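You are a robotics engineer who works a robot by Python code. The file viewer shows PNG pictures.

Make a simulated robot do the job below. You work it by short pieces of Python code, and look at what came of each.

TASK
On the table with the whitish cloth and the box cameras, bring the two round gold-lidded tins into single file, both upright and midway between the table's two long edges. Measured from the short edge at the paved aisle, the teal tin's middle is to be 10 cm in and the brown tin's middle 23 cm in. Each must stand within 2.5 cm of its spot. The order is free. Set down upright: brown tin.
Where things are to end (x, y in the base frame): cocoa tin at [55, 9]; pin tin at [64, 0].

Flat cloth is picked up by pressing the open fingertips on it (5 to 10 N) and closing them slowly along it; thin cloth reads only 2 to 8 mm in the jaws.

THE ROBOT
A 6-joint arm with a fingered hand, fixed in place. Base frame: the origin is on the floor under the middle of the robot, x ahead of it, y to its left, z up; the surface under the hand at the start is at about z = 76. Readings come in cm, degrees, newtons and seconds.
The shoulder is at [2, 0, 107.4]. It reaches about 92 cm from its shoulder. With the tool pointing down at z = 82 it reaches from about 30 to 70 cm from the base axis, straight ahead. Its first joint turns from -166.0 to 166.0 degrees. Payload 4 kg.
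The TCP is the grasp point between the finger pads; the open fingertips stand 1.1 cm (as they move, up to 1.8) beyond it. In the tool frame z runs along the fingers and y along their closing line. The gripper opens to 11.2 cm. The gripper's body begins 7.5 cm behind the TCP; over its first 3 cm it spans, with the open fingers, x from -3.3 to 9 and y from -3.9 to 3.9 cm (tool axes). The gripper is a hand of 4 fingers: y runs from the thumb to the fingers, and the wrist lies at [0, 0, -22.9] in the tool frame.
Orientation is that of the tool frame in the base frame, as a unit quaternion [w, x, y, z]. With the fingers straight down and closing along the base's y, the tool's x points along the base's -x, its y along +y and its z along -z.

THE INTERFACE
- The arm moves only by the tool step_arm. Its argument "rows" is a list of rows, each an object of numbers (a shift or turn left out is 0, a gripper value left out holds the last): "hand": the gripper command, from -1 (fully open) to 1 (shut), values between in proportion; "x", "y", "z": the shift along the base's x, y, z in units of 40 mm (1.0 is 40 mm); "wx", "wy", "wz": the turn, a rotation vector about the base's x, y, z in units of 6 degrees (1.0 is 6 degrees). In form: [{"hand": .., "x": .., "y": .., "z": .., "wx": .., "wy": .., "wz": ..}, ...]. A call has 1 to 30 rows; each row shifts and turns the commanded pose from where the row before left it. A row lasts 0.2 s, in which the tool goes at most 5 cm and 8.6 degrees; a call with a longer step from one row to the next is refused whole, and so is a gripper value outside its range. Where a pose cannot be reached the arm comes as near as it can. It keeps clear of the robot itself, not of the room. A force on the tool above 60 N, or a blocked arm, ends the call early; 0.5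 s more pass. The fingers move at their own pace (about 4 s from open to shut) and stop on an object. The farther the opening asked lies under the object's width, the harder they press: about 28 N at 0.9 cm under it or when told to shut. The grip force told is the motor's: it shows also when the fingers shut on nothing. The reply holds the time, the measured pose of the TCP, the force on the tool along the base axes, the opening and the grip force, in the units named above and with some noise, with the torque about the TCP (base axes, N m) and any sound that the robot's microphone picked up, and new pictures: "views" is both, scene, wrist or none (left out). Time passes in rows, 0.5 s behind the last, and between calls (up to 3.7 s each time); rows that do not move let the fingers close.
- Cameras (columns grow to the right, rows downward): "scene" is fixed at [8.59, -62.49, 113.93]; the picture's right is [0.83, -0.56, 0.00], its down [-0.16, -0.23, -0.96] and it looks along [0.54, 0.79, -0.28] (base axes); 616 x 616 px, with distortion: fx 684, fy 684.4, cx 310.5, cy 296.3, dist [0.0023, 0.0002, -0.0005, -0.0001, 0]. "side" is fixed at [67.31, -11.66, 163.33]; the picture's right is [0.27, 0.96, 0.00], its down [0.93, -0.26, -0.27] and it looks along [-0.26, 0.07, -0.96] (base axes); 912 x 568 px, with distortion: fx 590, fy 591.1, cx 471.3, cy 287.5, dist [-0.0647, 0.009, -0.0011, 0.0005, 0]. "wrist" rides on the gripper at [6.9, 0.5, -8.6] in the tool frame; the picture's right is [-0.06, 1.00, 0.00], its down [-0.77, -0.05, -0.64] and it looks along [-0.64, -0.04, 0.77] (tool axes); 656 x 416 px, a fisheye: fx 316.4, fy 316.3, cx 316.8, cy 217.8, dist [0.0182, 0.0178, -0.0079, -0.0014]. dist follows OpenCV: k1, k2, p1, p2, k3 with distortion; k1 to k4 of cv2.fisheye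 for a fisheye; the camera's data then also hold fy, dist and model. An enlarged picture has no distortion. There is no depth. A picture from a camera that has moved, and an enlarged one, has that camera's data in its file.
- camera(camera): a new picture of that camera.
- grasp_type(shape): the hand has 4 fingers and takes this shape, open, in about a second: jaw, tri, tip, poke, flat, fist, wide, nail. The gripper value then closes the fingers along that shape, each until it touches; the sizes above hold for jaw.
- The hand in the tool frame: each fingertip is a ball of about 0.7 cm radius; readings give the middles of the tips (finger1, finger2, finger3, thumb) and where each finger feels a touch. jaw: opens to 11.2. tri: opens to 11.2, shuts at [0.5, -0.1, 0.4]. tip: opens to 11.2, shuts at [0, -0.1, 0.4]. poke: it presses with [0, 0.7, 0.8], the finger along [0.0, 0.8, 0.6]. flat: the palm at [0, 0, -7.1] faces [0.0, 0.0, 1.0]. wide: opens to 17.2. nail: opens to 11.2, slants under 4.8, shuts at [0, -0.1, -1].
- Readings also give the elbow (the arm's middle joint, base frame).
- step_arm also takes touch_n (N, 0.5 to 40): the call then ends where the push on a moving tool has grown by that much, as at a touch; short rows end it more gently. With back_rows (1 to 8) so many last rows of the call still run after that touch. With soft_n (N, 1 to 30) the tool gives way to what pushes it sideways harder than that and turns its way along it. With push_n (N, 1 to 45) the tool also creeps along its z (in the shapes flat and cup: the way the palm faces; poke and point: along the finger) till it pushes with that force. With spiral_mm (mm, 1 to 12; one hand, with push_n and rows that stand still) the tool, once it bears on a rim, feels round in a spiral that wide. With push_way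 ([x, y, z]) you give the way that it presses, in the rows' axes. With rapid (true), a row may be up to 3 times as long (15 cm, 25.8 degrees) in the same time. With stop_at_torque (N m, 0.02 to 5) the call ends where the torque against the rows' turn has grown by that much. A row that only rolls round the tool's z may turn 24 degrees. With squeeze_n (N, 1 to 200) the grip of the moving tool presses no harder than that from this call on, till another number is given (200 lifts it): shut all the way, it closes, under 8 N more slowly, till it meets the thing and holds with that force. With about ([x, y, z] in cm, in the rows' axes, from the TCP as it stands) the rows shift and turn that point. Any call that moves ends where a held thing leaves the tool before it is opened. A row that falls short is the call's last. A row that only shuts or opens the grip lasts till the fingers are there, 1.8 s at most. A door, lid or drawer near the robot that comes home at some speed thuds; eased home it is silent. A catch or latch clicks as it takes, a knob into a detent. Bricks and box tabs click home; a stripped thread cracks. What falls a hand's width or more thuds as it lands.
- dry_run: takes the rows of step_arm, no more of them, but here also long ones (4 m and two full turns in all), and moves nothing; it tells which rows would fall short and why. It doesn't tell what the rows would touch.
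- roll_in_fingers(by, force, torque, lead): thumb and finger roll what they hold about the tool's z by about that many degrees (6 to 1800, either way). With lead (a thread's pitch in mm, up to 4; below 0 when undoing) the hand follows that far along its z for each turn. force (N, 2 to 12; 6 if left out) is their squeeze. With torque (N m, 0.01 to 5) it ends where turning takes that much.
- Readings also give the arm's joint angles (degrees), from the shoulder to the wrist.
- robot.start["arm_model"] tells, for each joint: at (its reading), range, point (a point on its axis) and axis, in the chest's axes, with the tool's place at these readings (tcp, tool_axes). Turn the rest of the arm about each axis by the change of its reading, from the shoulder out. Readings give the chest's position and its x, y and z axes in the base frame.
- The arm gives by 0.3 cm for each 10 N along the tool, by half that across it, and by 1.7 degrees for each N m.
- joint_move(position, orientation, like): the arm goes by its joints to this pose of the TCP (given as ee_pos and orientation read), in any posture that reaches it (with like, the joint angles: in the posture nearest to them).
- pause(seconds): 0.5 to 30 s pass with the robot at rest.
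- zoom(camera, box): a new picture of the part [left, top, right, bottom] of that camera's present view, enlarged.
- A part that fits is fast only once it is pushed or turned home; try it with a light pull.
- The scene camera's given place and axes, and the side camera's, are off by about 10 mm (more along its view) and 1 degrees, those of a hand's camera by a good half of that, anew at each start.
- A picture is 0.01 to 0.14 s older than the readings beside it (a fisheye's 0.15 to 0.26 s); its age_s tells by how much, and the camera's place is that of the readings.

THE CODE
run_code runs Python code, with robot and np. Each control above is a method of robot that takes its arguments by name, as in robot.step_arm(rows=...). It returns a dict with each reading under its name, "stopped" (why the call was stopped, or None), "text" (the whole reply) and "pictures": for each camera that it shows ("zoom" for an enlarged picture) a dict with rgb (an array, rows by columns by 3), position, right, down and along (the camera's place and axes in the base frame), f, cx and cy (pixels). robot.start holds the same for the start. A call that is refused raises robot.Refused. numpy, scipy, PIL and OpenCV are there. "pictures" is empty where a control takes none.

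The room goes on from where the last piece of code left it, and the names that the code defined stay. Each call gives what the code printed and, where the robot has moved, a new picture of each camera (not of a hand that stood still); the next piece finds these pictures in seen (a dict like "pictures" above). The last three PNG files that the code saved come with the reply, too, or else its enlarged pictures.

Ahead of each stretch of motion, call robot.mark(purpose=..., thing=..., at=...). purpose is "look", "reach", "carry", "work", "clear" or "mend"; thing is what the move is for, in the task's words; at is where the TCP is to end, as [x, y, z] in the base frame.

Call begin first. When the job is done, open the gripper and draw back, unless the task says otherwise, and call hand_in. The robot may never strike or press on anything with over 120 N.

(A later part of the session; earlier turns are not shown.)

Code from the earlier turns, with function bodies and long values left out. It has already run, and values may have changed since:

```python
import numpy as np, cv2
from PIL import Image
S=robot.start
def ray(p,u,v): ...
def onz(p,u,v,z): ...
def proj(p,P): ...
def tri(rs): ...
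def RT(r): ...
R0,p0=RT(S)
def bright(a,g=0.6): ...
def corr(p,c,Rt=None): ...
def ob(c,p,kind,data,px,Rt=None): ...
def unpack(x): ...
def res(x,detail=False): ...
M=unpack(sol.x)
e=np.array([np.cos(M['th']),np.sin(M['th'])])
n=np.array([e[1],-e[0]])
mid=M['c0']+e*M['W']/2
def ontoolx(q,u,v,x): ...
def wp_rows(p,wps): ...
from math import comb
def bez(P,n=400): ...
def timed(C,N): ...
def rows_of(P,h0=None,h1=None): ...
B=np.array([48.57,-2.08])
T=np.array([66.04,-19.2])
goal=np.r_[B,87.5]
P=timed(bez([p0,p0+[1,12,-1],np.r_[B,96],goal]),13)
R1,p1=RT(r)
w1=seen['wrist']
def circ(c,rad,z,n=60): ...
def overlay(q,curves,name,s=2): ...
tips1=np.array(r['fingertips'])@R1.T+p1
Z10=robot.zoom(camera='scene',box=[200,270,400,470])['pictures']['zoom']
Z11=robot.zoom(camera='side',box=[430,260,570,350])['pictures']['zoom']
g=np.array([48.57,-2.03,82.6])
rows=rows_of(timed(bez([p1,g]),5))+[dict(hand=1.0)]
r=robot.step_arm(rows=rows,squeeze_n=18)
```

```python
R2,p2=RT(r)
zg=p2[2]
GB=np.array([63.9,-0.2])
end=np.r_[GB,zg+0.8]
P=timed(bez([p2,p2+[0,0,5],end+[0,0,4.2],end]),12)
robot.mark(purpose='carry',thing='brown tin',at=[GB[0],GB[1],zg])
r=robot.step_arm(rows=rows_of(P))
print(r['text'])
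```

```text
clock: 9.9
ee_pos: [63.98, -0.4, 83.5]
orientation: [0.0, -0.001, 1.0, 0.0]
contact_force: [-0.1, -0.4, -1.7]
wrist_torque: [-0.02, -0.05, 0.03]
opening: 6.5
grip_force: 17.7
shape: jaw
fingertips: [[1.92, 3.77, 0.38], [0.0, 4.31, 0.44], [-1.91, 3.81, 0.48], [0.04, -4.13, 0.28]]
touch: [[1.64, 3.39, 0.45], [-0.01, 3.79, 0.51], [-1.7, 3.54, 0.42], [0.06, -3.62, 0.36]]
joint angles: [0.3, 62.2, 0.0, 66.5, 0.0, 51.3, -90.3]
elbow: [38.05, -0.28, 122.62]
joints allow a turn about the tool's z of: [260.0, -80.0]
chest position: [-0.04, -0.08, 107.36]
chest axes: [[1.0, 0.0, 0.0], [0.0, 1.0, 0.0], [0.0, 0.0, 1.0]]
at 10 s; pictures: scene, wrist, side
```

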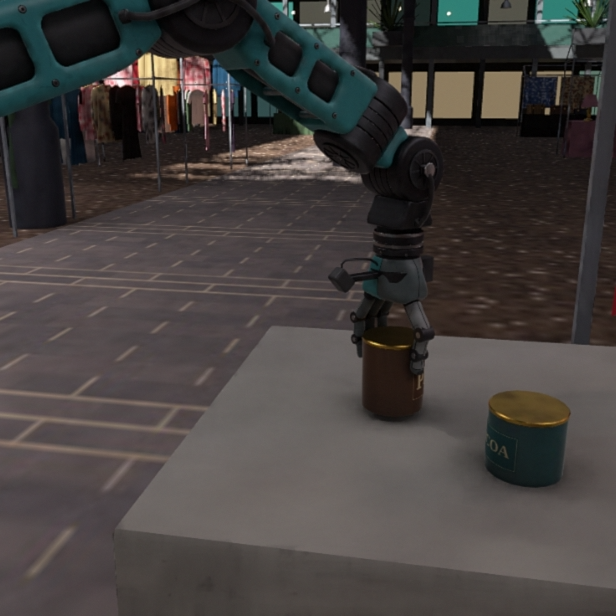

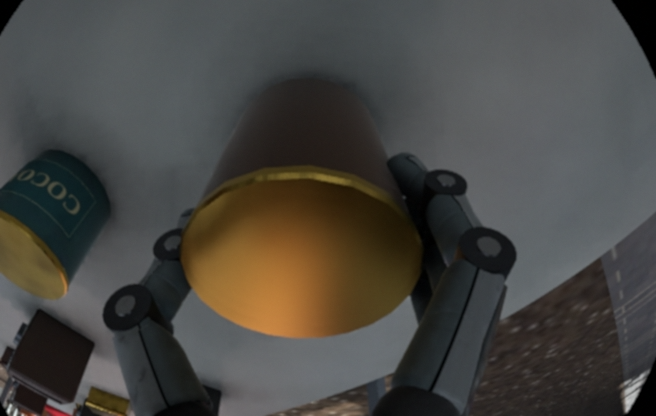

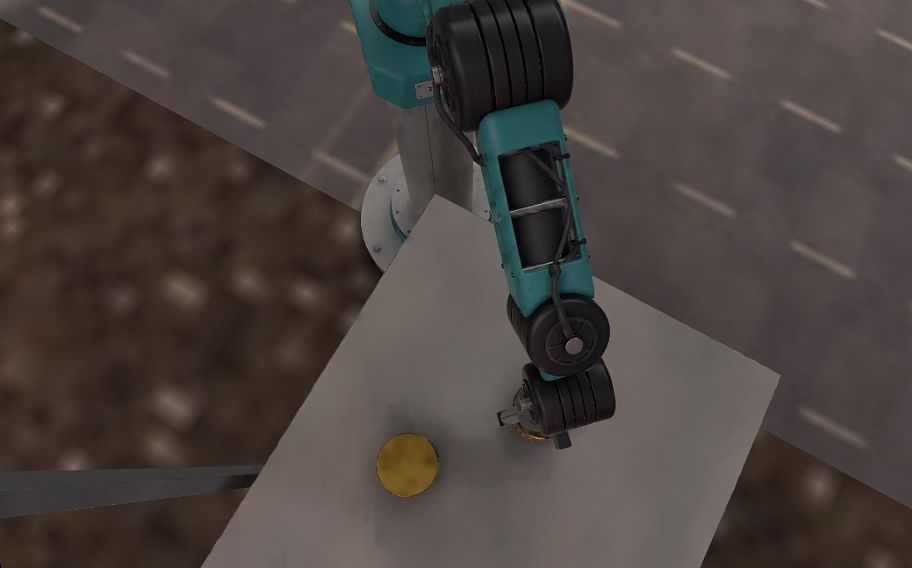

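```python
robot.mark(purpose='carry',thing='brown tin',at=[GB[0],GB[1],zg])
rows=[dict(y=0.1/4,z=-0.3/4),dict(y=0.05/4,z=-0.25/4),dict(z=-0.2/4),dict(z=-0.15/4),dict(z=-0.12/4),dict(z=-0.1/4),dict(z=-0.1/4)]
r=robot.step_arm(rows=rows,touch_n=3)
print(r['text'],r['stopped'])
```

```text
clock: 11.6
ee_pos: [63.9, -0.23, 82.62]
orientation: [0.0, -0.001, 1.0, 0.0]
contact_force: [-0.9, 0.1, -0.3]
wrist_torque: [0.03, 0.01, 0.0]
opening: 6.49
grip_force: 17.5
shape: jaw
fingertips: [[1.92, 3.77, 0.38], [0.0, 4.31, 0.44], [-1.91, 3.81, 0.48], [0.04, -4.13, 0.28]]
touch: [[1.71, 3.45, 0.41], [-0.04, 3.79, 0.53], [-1.74, 3.48, 0.4], [0.04, -3.66, 0.33]]
joint angles: [0.2, 62.9, 0.0, 66.5, -0.1, 50.6, -90.2]
elbow: [38.23, -0.3, 121.84]
joints allow a turn about the tool's z of: [260.0, -80.0]
chest position: [-0.05, -0.08, 107.36]
chest axes: [[1.0, 0.0, 0.0], [0.0, 1.0, 0.0], [0.0, 0.0, 1.0]]
stopped in row 6: the force on the tool changed by as much as was asked; the commanded pose now lies on the row's line, as far along as the tool got stopped in row 6: the force on the tool changed by as much as was asked; the commanded pose now lies on the row's line, as far along as the tool got
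at 12 s; pictures: scene, wrist, side
```

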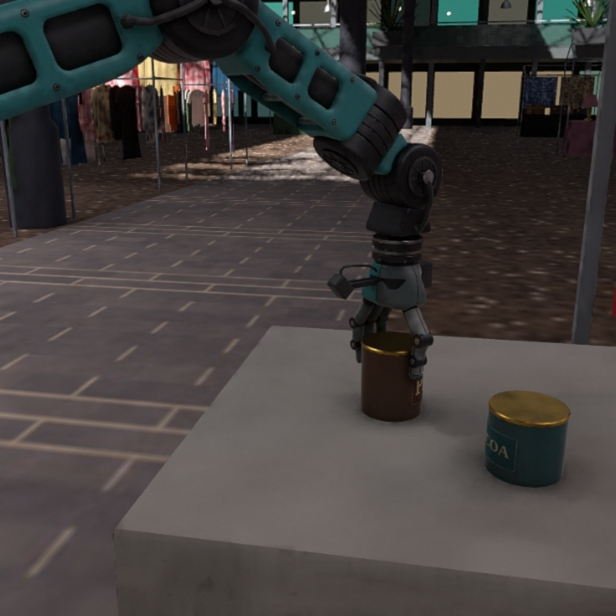

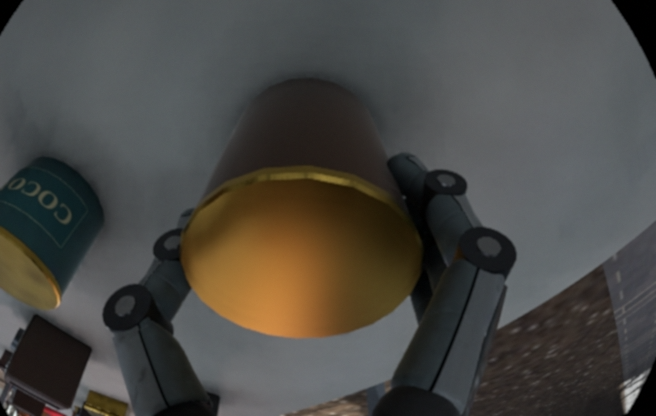

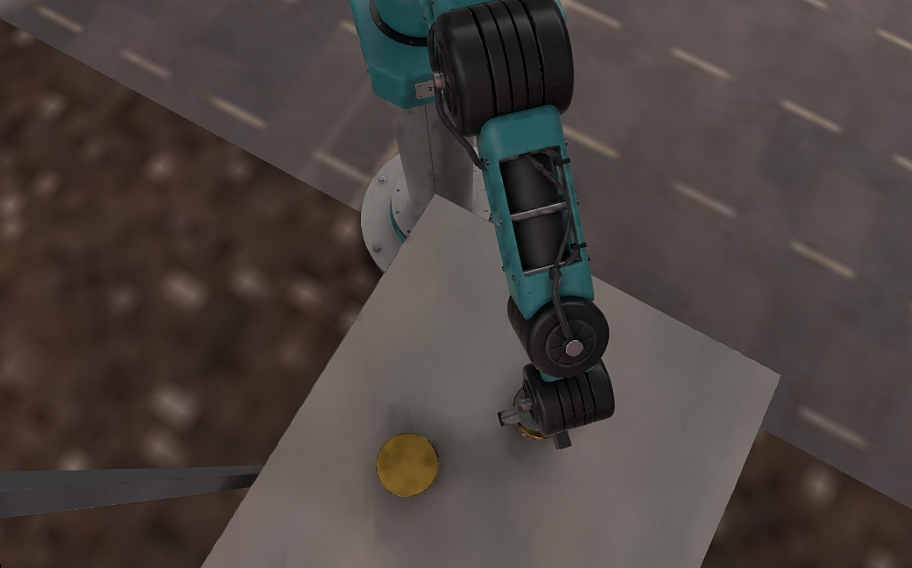

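```python
R3,p3=RT(r)
pre=np.array([66.04,-19.15,85.8])
C=bez([p3,p3+[0,0,5],p3+[0,0,8.5],p3+[0.2,-2,9],np.r_[pre[:2],92],np.r_[pre[:2],89],pre])
P=timed(C,14)
def clear_of(P,pts,c,rad,top):
    Q=np.vstack([np.linspace(a,b,10) for a,b in zip(P[:-1],P[1:])]);m=9e9
    for t in pts:
        X=Q+t;dr=np.linalg.norm(X[:,:2]-c,axis=1)-rad;dz=X[:,2]-top
        d=np.where((dr>0)&(dz>0),np.hypot(dr,dz),np.maximum(dr,dz));m=min(m,d.min())
    return m-0.75
tp=np.array(S['fingertips'])@R0.T
c1,c2=clear_of(P,tp,p3[:2],3.94,84.8),clear_of(P,tp,T,4.1,82.9)
print(P,c1,c2)
assert c1>1.2 and c2>1.2
rows=rows_of(P)
robot.mark(purpose='clear',thing='brown tin',at=list(p3))
r=robot.step_arm(rows=[dict(hand=-1.0)])
print(r['opening'],r['stopped'],r['ee_pos'],r.get('touch'))
assert r['opening']>10.3
robot.mark(purpose='reach',thing='teal tin',at=[pre[0],pre[1],80.7])
r=robot.step_arm(rows=rows)
print(r['text'])
```

```text
[[ 63.9   -0.23  82.62]
 [ 63.9   -0.23  83.02]
 [ 63.9   -0.24  84.13]
 [ 63.91  -0.32  85.83]
 [ 63.97  -0.88  87.92]
 [ 64.17  -2.67  89.65]
 [ 64.46  -5.29  90.49]
 [ 64.79  -8.15  90.78]
 [ 65.11 -11.02  90.73]
 [ 65.42 -13.75  90.39]
 [ 65.7  -16.19  89.74]
 [ 65.92 -18.08  88.69]
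 [ 66.02 -19.    87.29]
 [ 66.04 -19.15  86.2 ]
 [ 66.04 -19.15  85.8 ]] 1.505625561966641 2.5495061839919555
11.16 None [63.9, -0.21, 82.63] None
clock: 16.6
ee_pos: [66.04, -19.03, 85.78]
orientation: [0.0, -0.001, 1.0, 0.0]
contact_force: [-0.7, 0.2, -1.4]
wrist_torque: [0.02, -0.02, 0.01]
opening: 11.19
grip_force: 0.0
shape: jaw
fingertips: [[1.9, 6.33, 0.43], [-0.05, 6.38, 0.47], [-1.9, 6.28, 0.58], [-0.01, -6.41, 0.32]]
joint angles: [16.6, 69.8, 0.0, 43.8, 0.0, 66.4, -106.6]
elbow: [38.21, -10.88, 117.21]
joints allow a turn about the tool's z of: [280.0, -60.0]
chest position: [-0.05, -0.08, 107.36]
chest axes: [[1.0, 0.0, 0.0], [0.0, 1.0, 0.0], [0.0, 0.0, 1.0]]
at 17 s; pictures: scene, wrist, side
```

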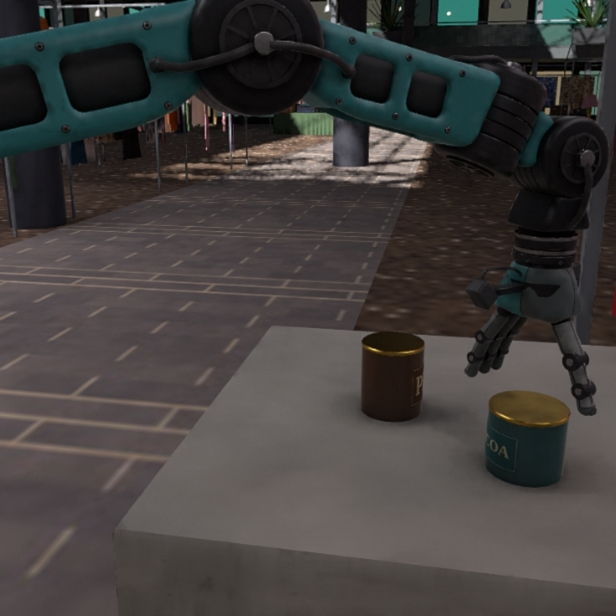

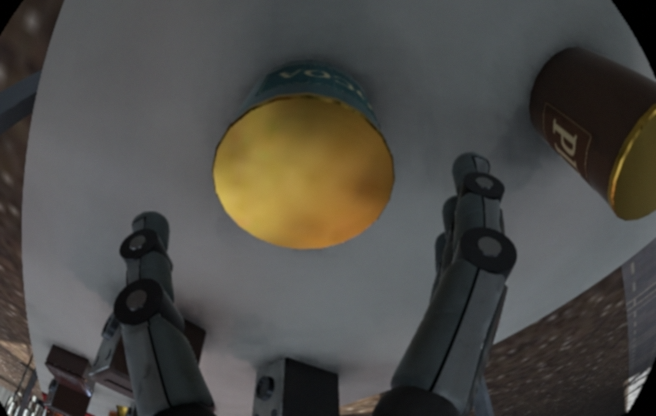

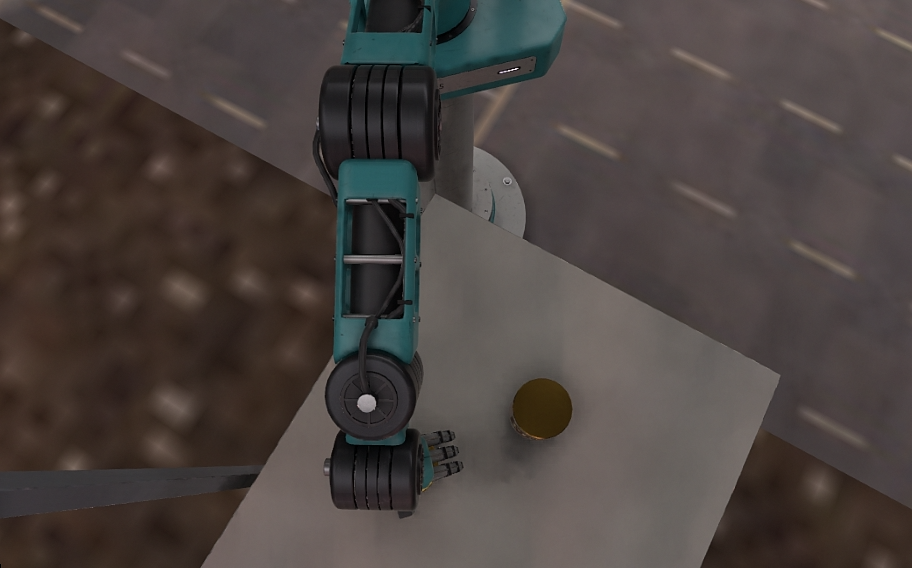

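```python
R4,p4=RT(r)
def fitc(q,px,z):
    X=np.array([onz(q,u,v,z)[:2] for u,v in px]);A=np.c_[2*X,np.ones(len(X))]
    s=np.linalg.lstsq(A,(X**2).sum(1),rcond=None)[0];return s[:2],np.sqrt(s[2]+s[:2]@s[:2])
c,rad=fitc(corr(seen['wrist'],M['wrist'],R4),[(213,172),(395,172),(305,95),(305,249)],82.85)
print(c,rad)
assert np.linalg.norm(c-T)<0.6
g=np.array([66.0,-19.17,80.65])
robot.mark(purpose='reach',thing='teal tin',at=list(g))
rows=rows_of(timed(bez([p4,g]),5))+[dict(hand=1.0)]
r=robot.step_arm(rows=rows,squeeze_n=18)
print(r['text'])
```

```text
[ 65.99 -19.28] 4.054517367908516
clock: 20.7
ee_pos: [65.94, -19.27, 80.67]
orientation: [0.0, -0.001, 1.0, 0.0]
contact_force: [0.4, 0.3, -0.1]
wrist_torque: [0.05, -0.02, 0.02]
opening: 6.75
grip_force: 17.6
shape: jaw
fingertips: [[1.85, 3.79, 0.46], [0.02, 4.33, 0.46], [-1.98, 3.89, 0.38], [0.02, -4.38, 0.3]]
touch: [[1.68, 3.31, 0.38], [0.0, 3.89, 0.48], [-1.79, 3.53, 0.41], [0.03, -3.84, 0.37]]
joint angles: [16.7, 74.4, 0.0, 43.3, -0.1, 62.3, -106.7]
elbow: [38.77, -10.9, 114.32]
joints allow a turn about the tool's z of: [280.0, -60.0]
chest position: [-0.05, -0.08, 107.36]
chest axes: [[1.0, 0.0, 0.0], [0.0, 1.0, 0.0], [0.0, 0.0, 1.0]]
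at 21 s; pictures: scene, wrist, side
```

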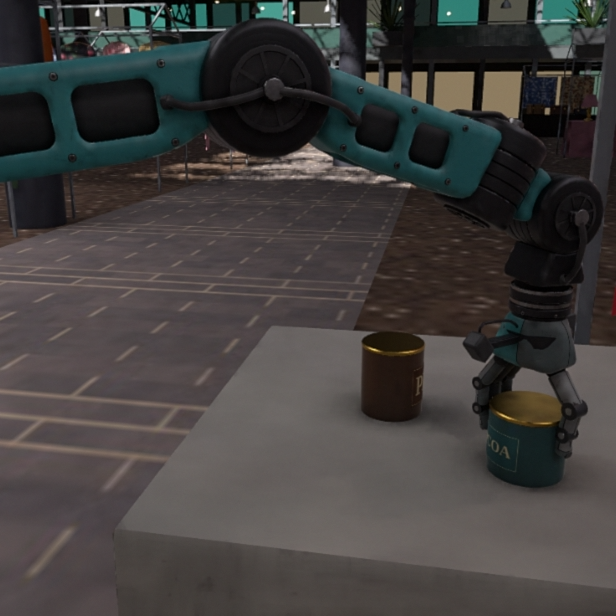

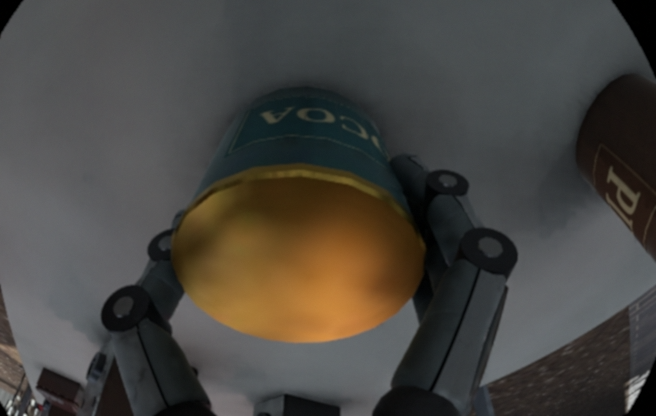

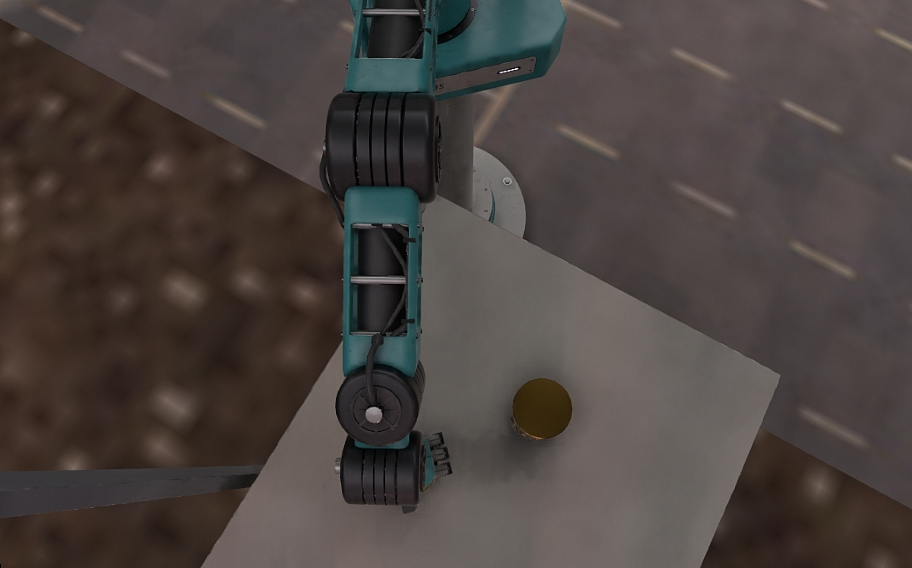

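```python
R5,p5=RT(r)
zg=p5[2]
GT=np.array([54.8,8.95])
end=np.r_[GT,zg+0.75]
C=bez([p5,p5+[0,0,4.5],[55,-15,zg+5],[48.5,-4,zg+5],[51,5,zg+5],end+[0,0,3.2],end])
P=timed(C,19)
tp=np.array(r['fingertips'])@R5.T
kn=np.array([[2.2,5,4],[2.2,4.8,1.5],[0.5,-5,4]])
dmin=np.linalg.norm(C[:,:2]-GB,axis=1).min()
print(P,dmin-8.05,clear_of(P,np.vstack([tp,kn]),GB,3.94,84.8),np.linalg.norm(np.diff(P,axis=0),axis=1).max())
assert dmin-8.05>2.6 and clear_of(P,np.vstack([tp,kn]),GB,3.94,84.8)>2.2
robot.mark(purpose='carry',thing='teal tin',at=[GT[0],GT[1],zg])
r=robot.step_arm(rows=rows_of(P))
print(r['text'])
```

```text
[[ 65.94 -19.27  80.67]
 [ 65.92 -19.26  80.97]
 [ 65.64 -19.14  81.76]
 [ 64.79 -18.71  82.69]
 [ 63.45 -17.9   83.48]
 [ 61.79 -16.72  84.09]
 [ 59.99 -15.19  84.57]
 [ 58.16 -13.32  84.91]
 [ 56.43 -11.13  85.16]
 [ 54.89  -8.67  85.31]
 [ 53.66  -6.01  85.38]
 [ 52.8   -3.24  85.36]
 [ 52.37  -0.47  85.25]
 [ 52.37   2.16  85.03]
 [ 52.73   4.52  84.67]
 [ 53.36   6.47  84.15]
 [ 54.06   7.91  83.43]
 [ 54.6    8.71  82.51]
 [ 54.79   8.93  81.72]
 [ 54.8    8.95  81.42]] 3.435622597447784 3.5167976694656815 2.9334004641355067
clock: 24.8
ee_pos: [54.96, 9.12, 81.42]
orientation: [0.0, -0.001, 1.0, 0.0]
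contact_force: [0.9, -0.5, -1.3]
wrist_torque: [-0.03, -0.01, 0.01]
opening: 6.74
grip_force: 17.4
shape: jaw
fingertips: [[1.85, 3.79, 0.46], [0.02, 4.33, 0.46], [-1.98, 3.89, 0.38], [0.02, -4.38, 0.3]]
touch: [[1.71, 3.39, 0.36], [0.01, 3.85, 0.53], [-1.69, 3.51, 0.36], [-0.05, -3.88, 0.31]]
joint angles: [-9.8, 54.2, 0.0, 91.7, 0.0, 34.1, -80.3]
elbow: [35.17, 5.79, 126.99]
joints allow a turn about the tool's z of: [250.0, -90.0]
chest position: [-0.05, -0.08, 107.36]
chest axes: [[1.0, 0.0, 0.0], [0.0, 1.0, 0.0], [0.0, 0.0, 1.0]]
at 25 s; pictures: scene, wrist, side
```

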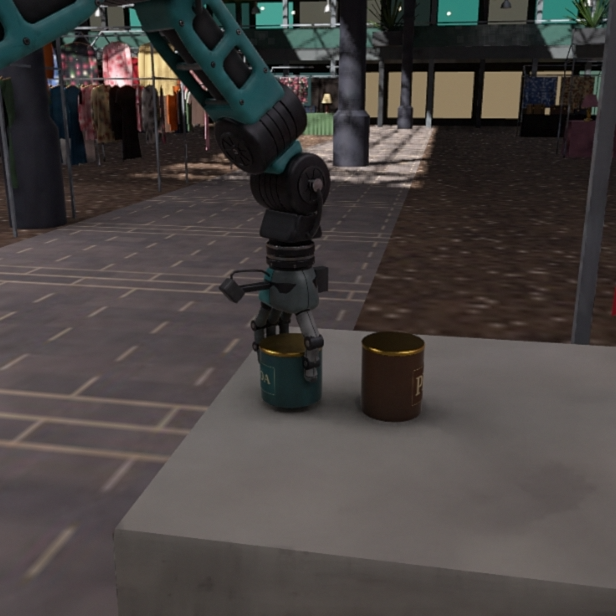

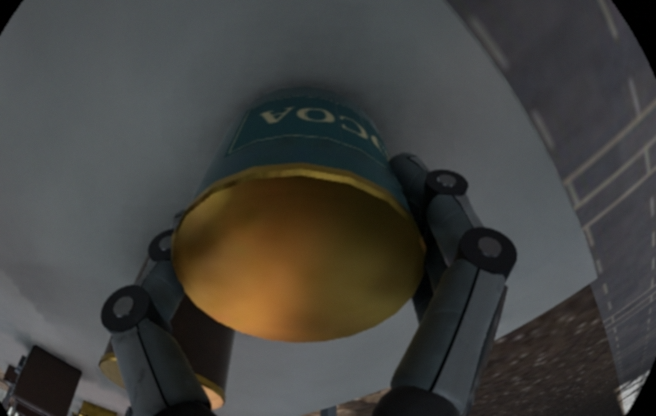

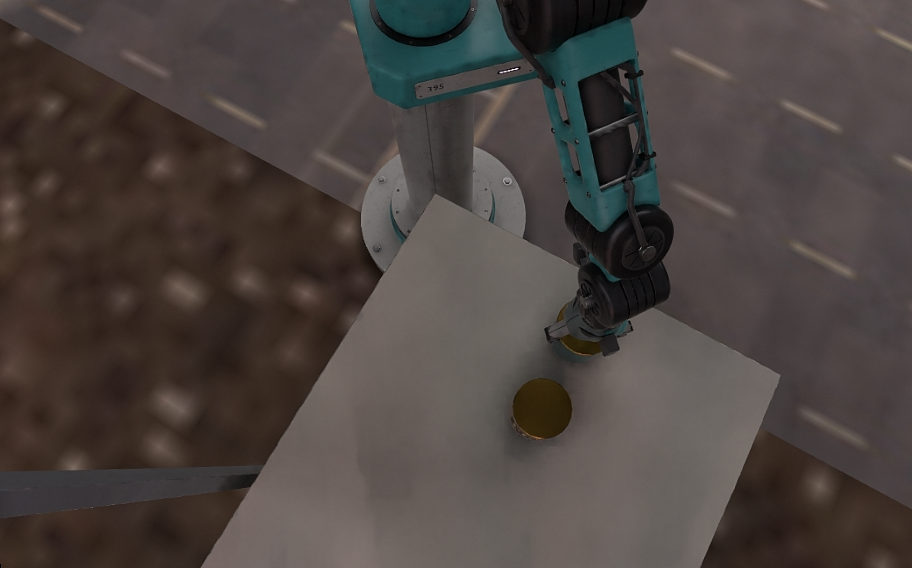

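```python
robot.mark(purpose='carry',thing='teal tin',at=[GT[0],GT[1],zg])
rows=[dict(z=-0.3/4),dict(z=-0.22/4),dict(z=-0.18/4),dict(z=-0.15/4),dict(z=-0.12/4),dict(z=-0.1/4),dict(z=-0.1/4)]
r=robot.step_arm(rows=rows,touch_n=3)
print(r['ee_pos'],r['contact_force'],r['stopped'])
R6,p6=RT(r)
assert (r['stopped'] or r['contact_force'][2]>0.5) and abs(p6[2]-zg)<0.3
away=np.array([46.5,6.0,98.0])
robot.mark(purpose='clear',thing='teal tin',at=list(away))
r=robot.step_arm(rows=[dict(hand=-1.0)])
print(r['opening'],r.get('touch'))
assert r['opening']>10.5
P=timed(bez([p6,p6+[0,0,7],p6+[0,0,13],away]),11)
tp=np.array(r['fingertips'])@R6.T
print(clear_of(P,tp,p6[:2],4.1,82.9))
r=robot.step_arm(rows=rows_of(P))
print(r['text'])
```

```text
[54.99, 9.05, 80.61] [1.1, -0.3, 0.3] stopped in row 6: the force on the tool changed by as much as was asked; the commanded pose now lies on the row's line, as far along as the tool got
11.14 None
1.4407707598283528
clock: 30.8
ee_pos: [46.36, 6.02, 98.05]
orientation: [0.0, -0.001, 1.0, 0.0]
contact_force: [0.3, -0.7, -0.7]
wrist_torque: [-0.02, -0.03, 0.01]
opening: 11.18
grip_force: 0.1
shape: jaw
fingertips: [[1.86, 6.3, 0.48], [0.01, 6.3, 0.46], [-1.87, 6.28, 0.5], [0.01, -6.38, 0.34]]
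joint angles: [-7.8, 27.5, 0.0, 108.9, 0.0, 43.6, -82.3]
elbow: [22.76, 2.77, 140.43]
joints allow a turn about the tool's z of: [250.0, -90.0]
chest position: [-0.05, -0.08, 107.36]
chest axes: [[1.0, 0.0, 0.0], [0.0, 1.0, 0.0], [0.0, 0.0, 1.0]]
at 31 s; pictures: scene, wrist, side
```

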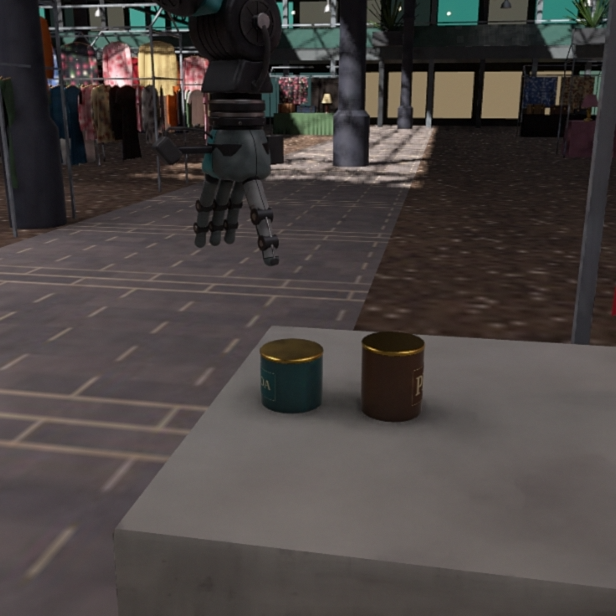

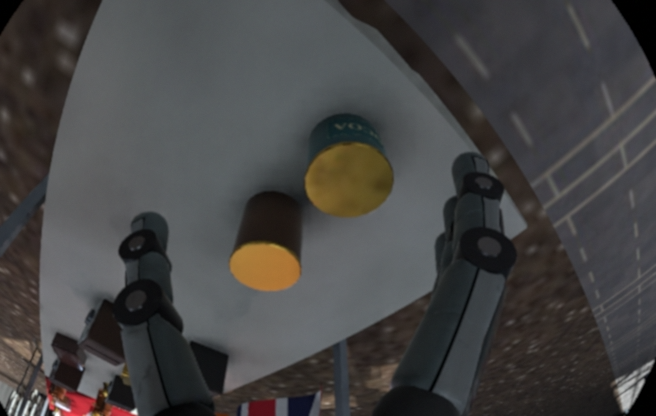

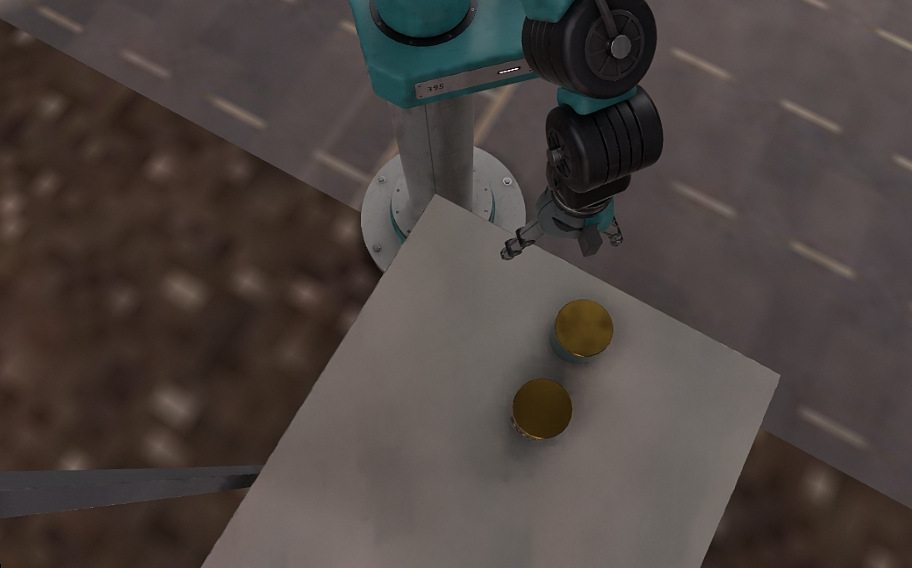

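```python
R7,p7=RT(r)
qs=corr(seen['side'],M['side']);qw=corr(seen['wrist'],M['wrist'],R7)
cur=[]
for nme,k,ps,pw in[('teal','t',[(555,327),(614,329),(583,299),(585,357)],[(305,179),(394,178),(347,142),(349,216)]),('brown','b',[(512,408),(572,409),(542,378),(543,439)],[(230,264),(301,268),(267,241),(265,291)])]:
    z=M['zt']+M[k][3]
    for q,px in((qs,ps),(qw,pw)):
        c,rad=fitc(q,px,z);print(nme,c,round(rad,2),'in',round((c-mid)@n,2),'off midline',round((c-mid)@e,2))
cur=[circ([55,9],4.1,82.88,30),circ([64,0],3.94,84.78,30)]
Zf=robot.zoom(camera='side',box=[440,270,700,460])['pictures']['zoom']
overlay(corr(Zf,M['side']),cur,'a.png',1)
```

```text
teal [54.83  9.06] 4.13 in 10.06 off midline 0.29
teal [54.45  8.74] 4.04 in 10.02 off midline -0.2
brown [63.85 -0.22] 3.95 in 23.0 off midline 0.06
brown [63.58 -0.35] 3.97 in 22.9 off midline -0.22
at 31 s; pictures: a.png
```

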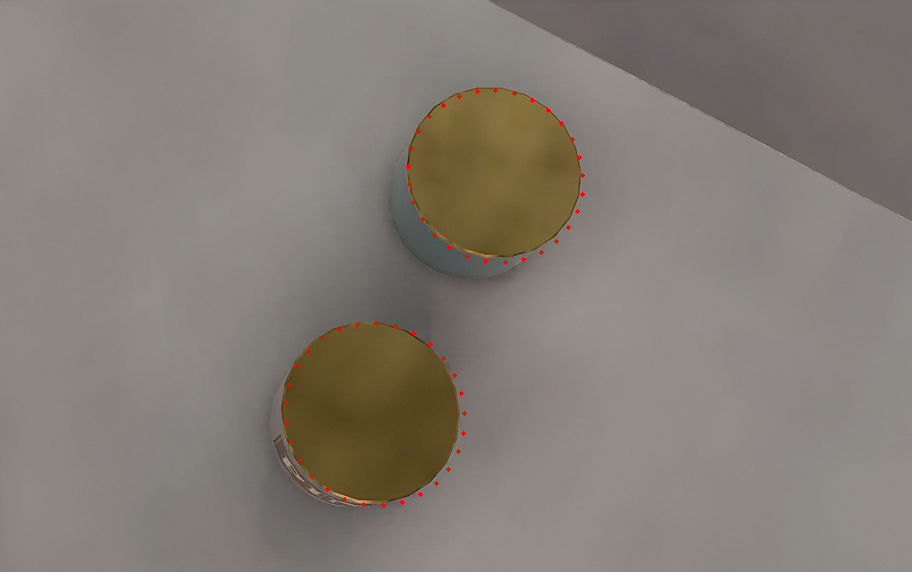

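Request:
hand_in()

```text
Handed in.
```

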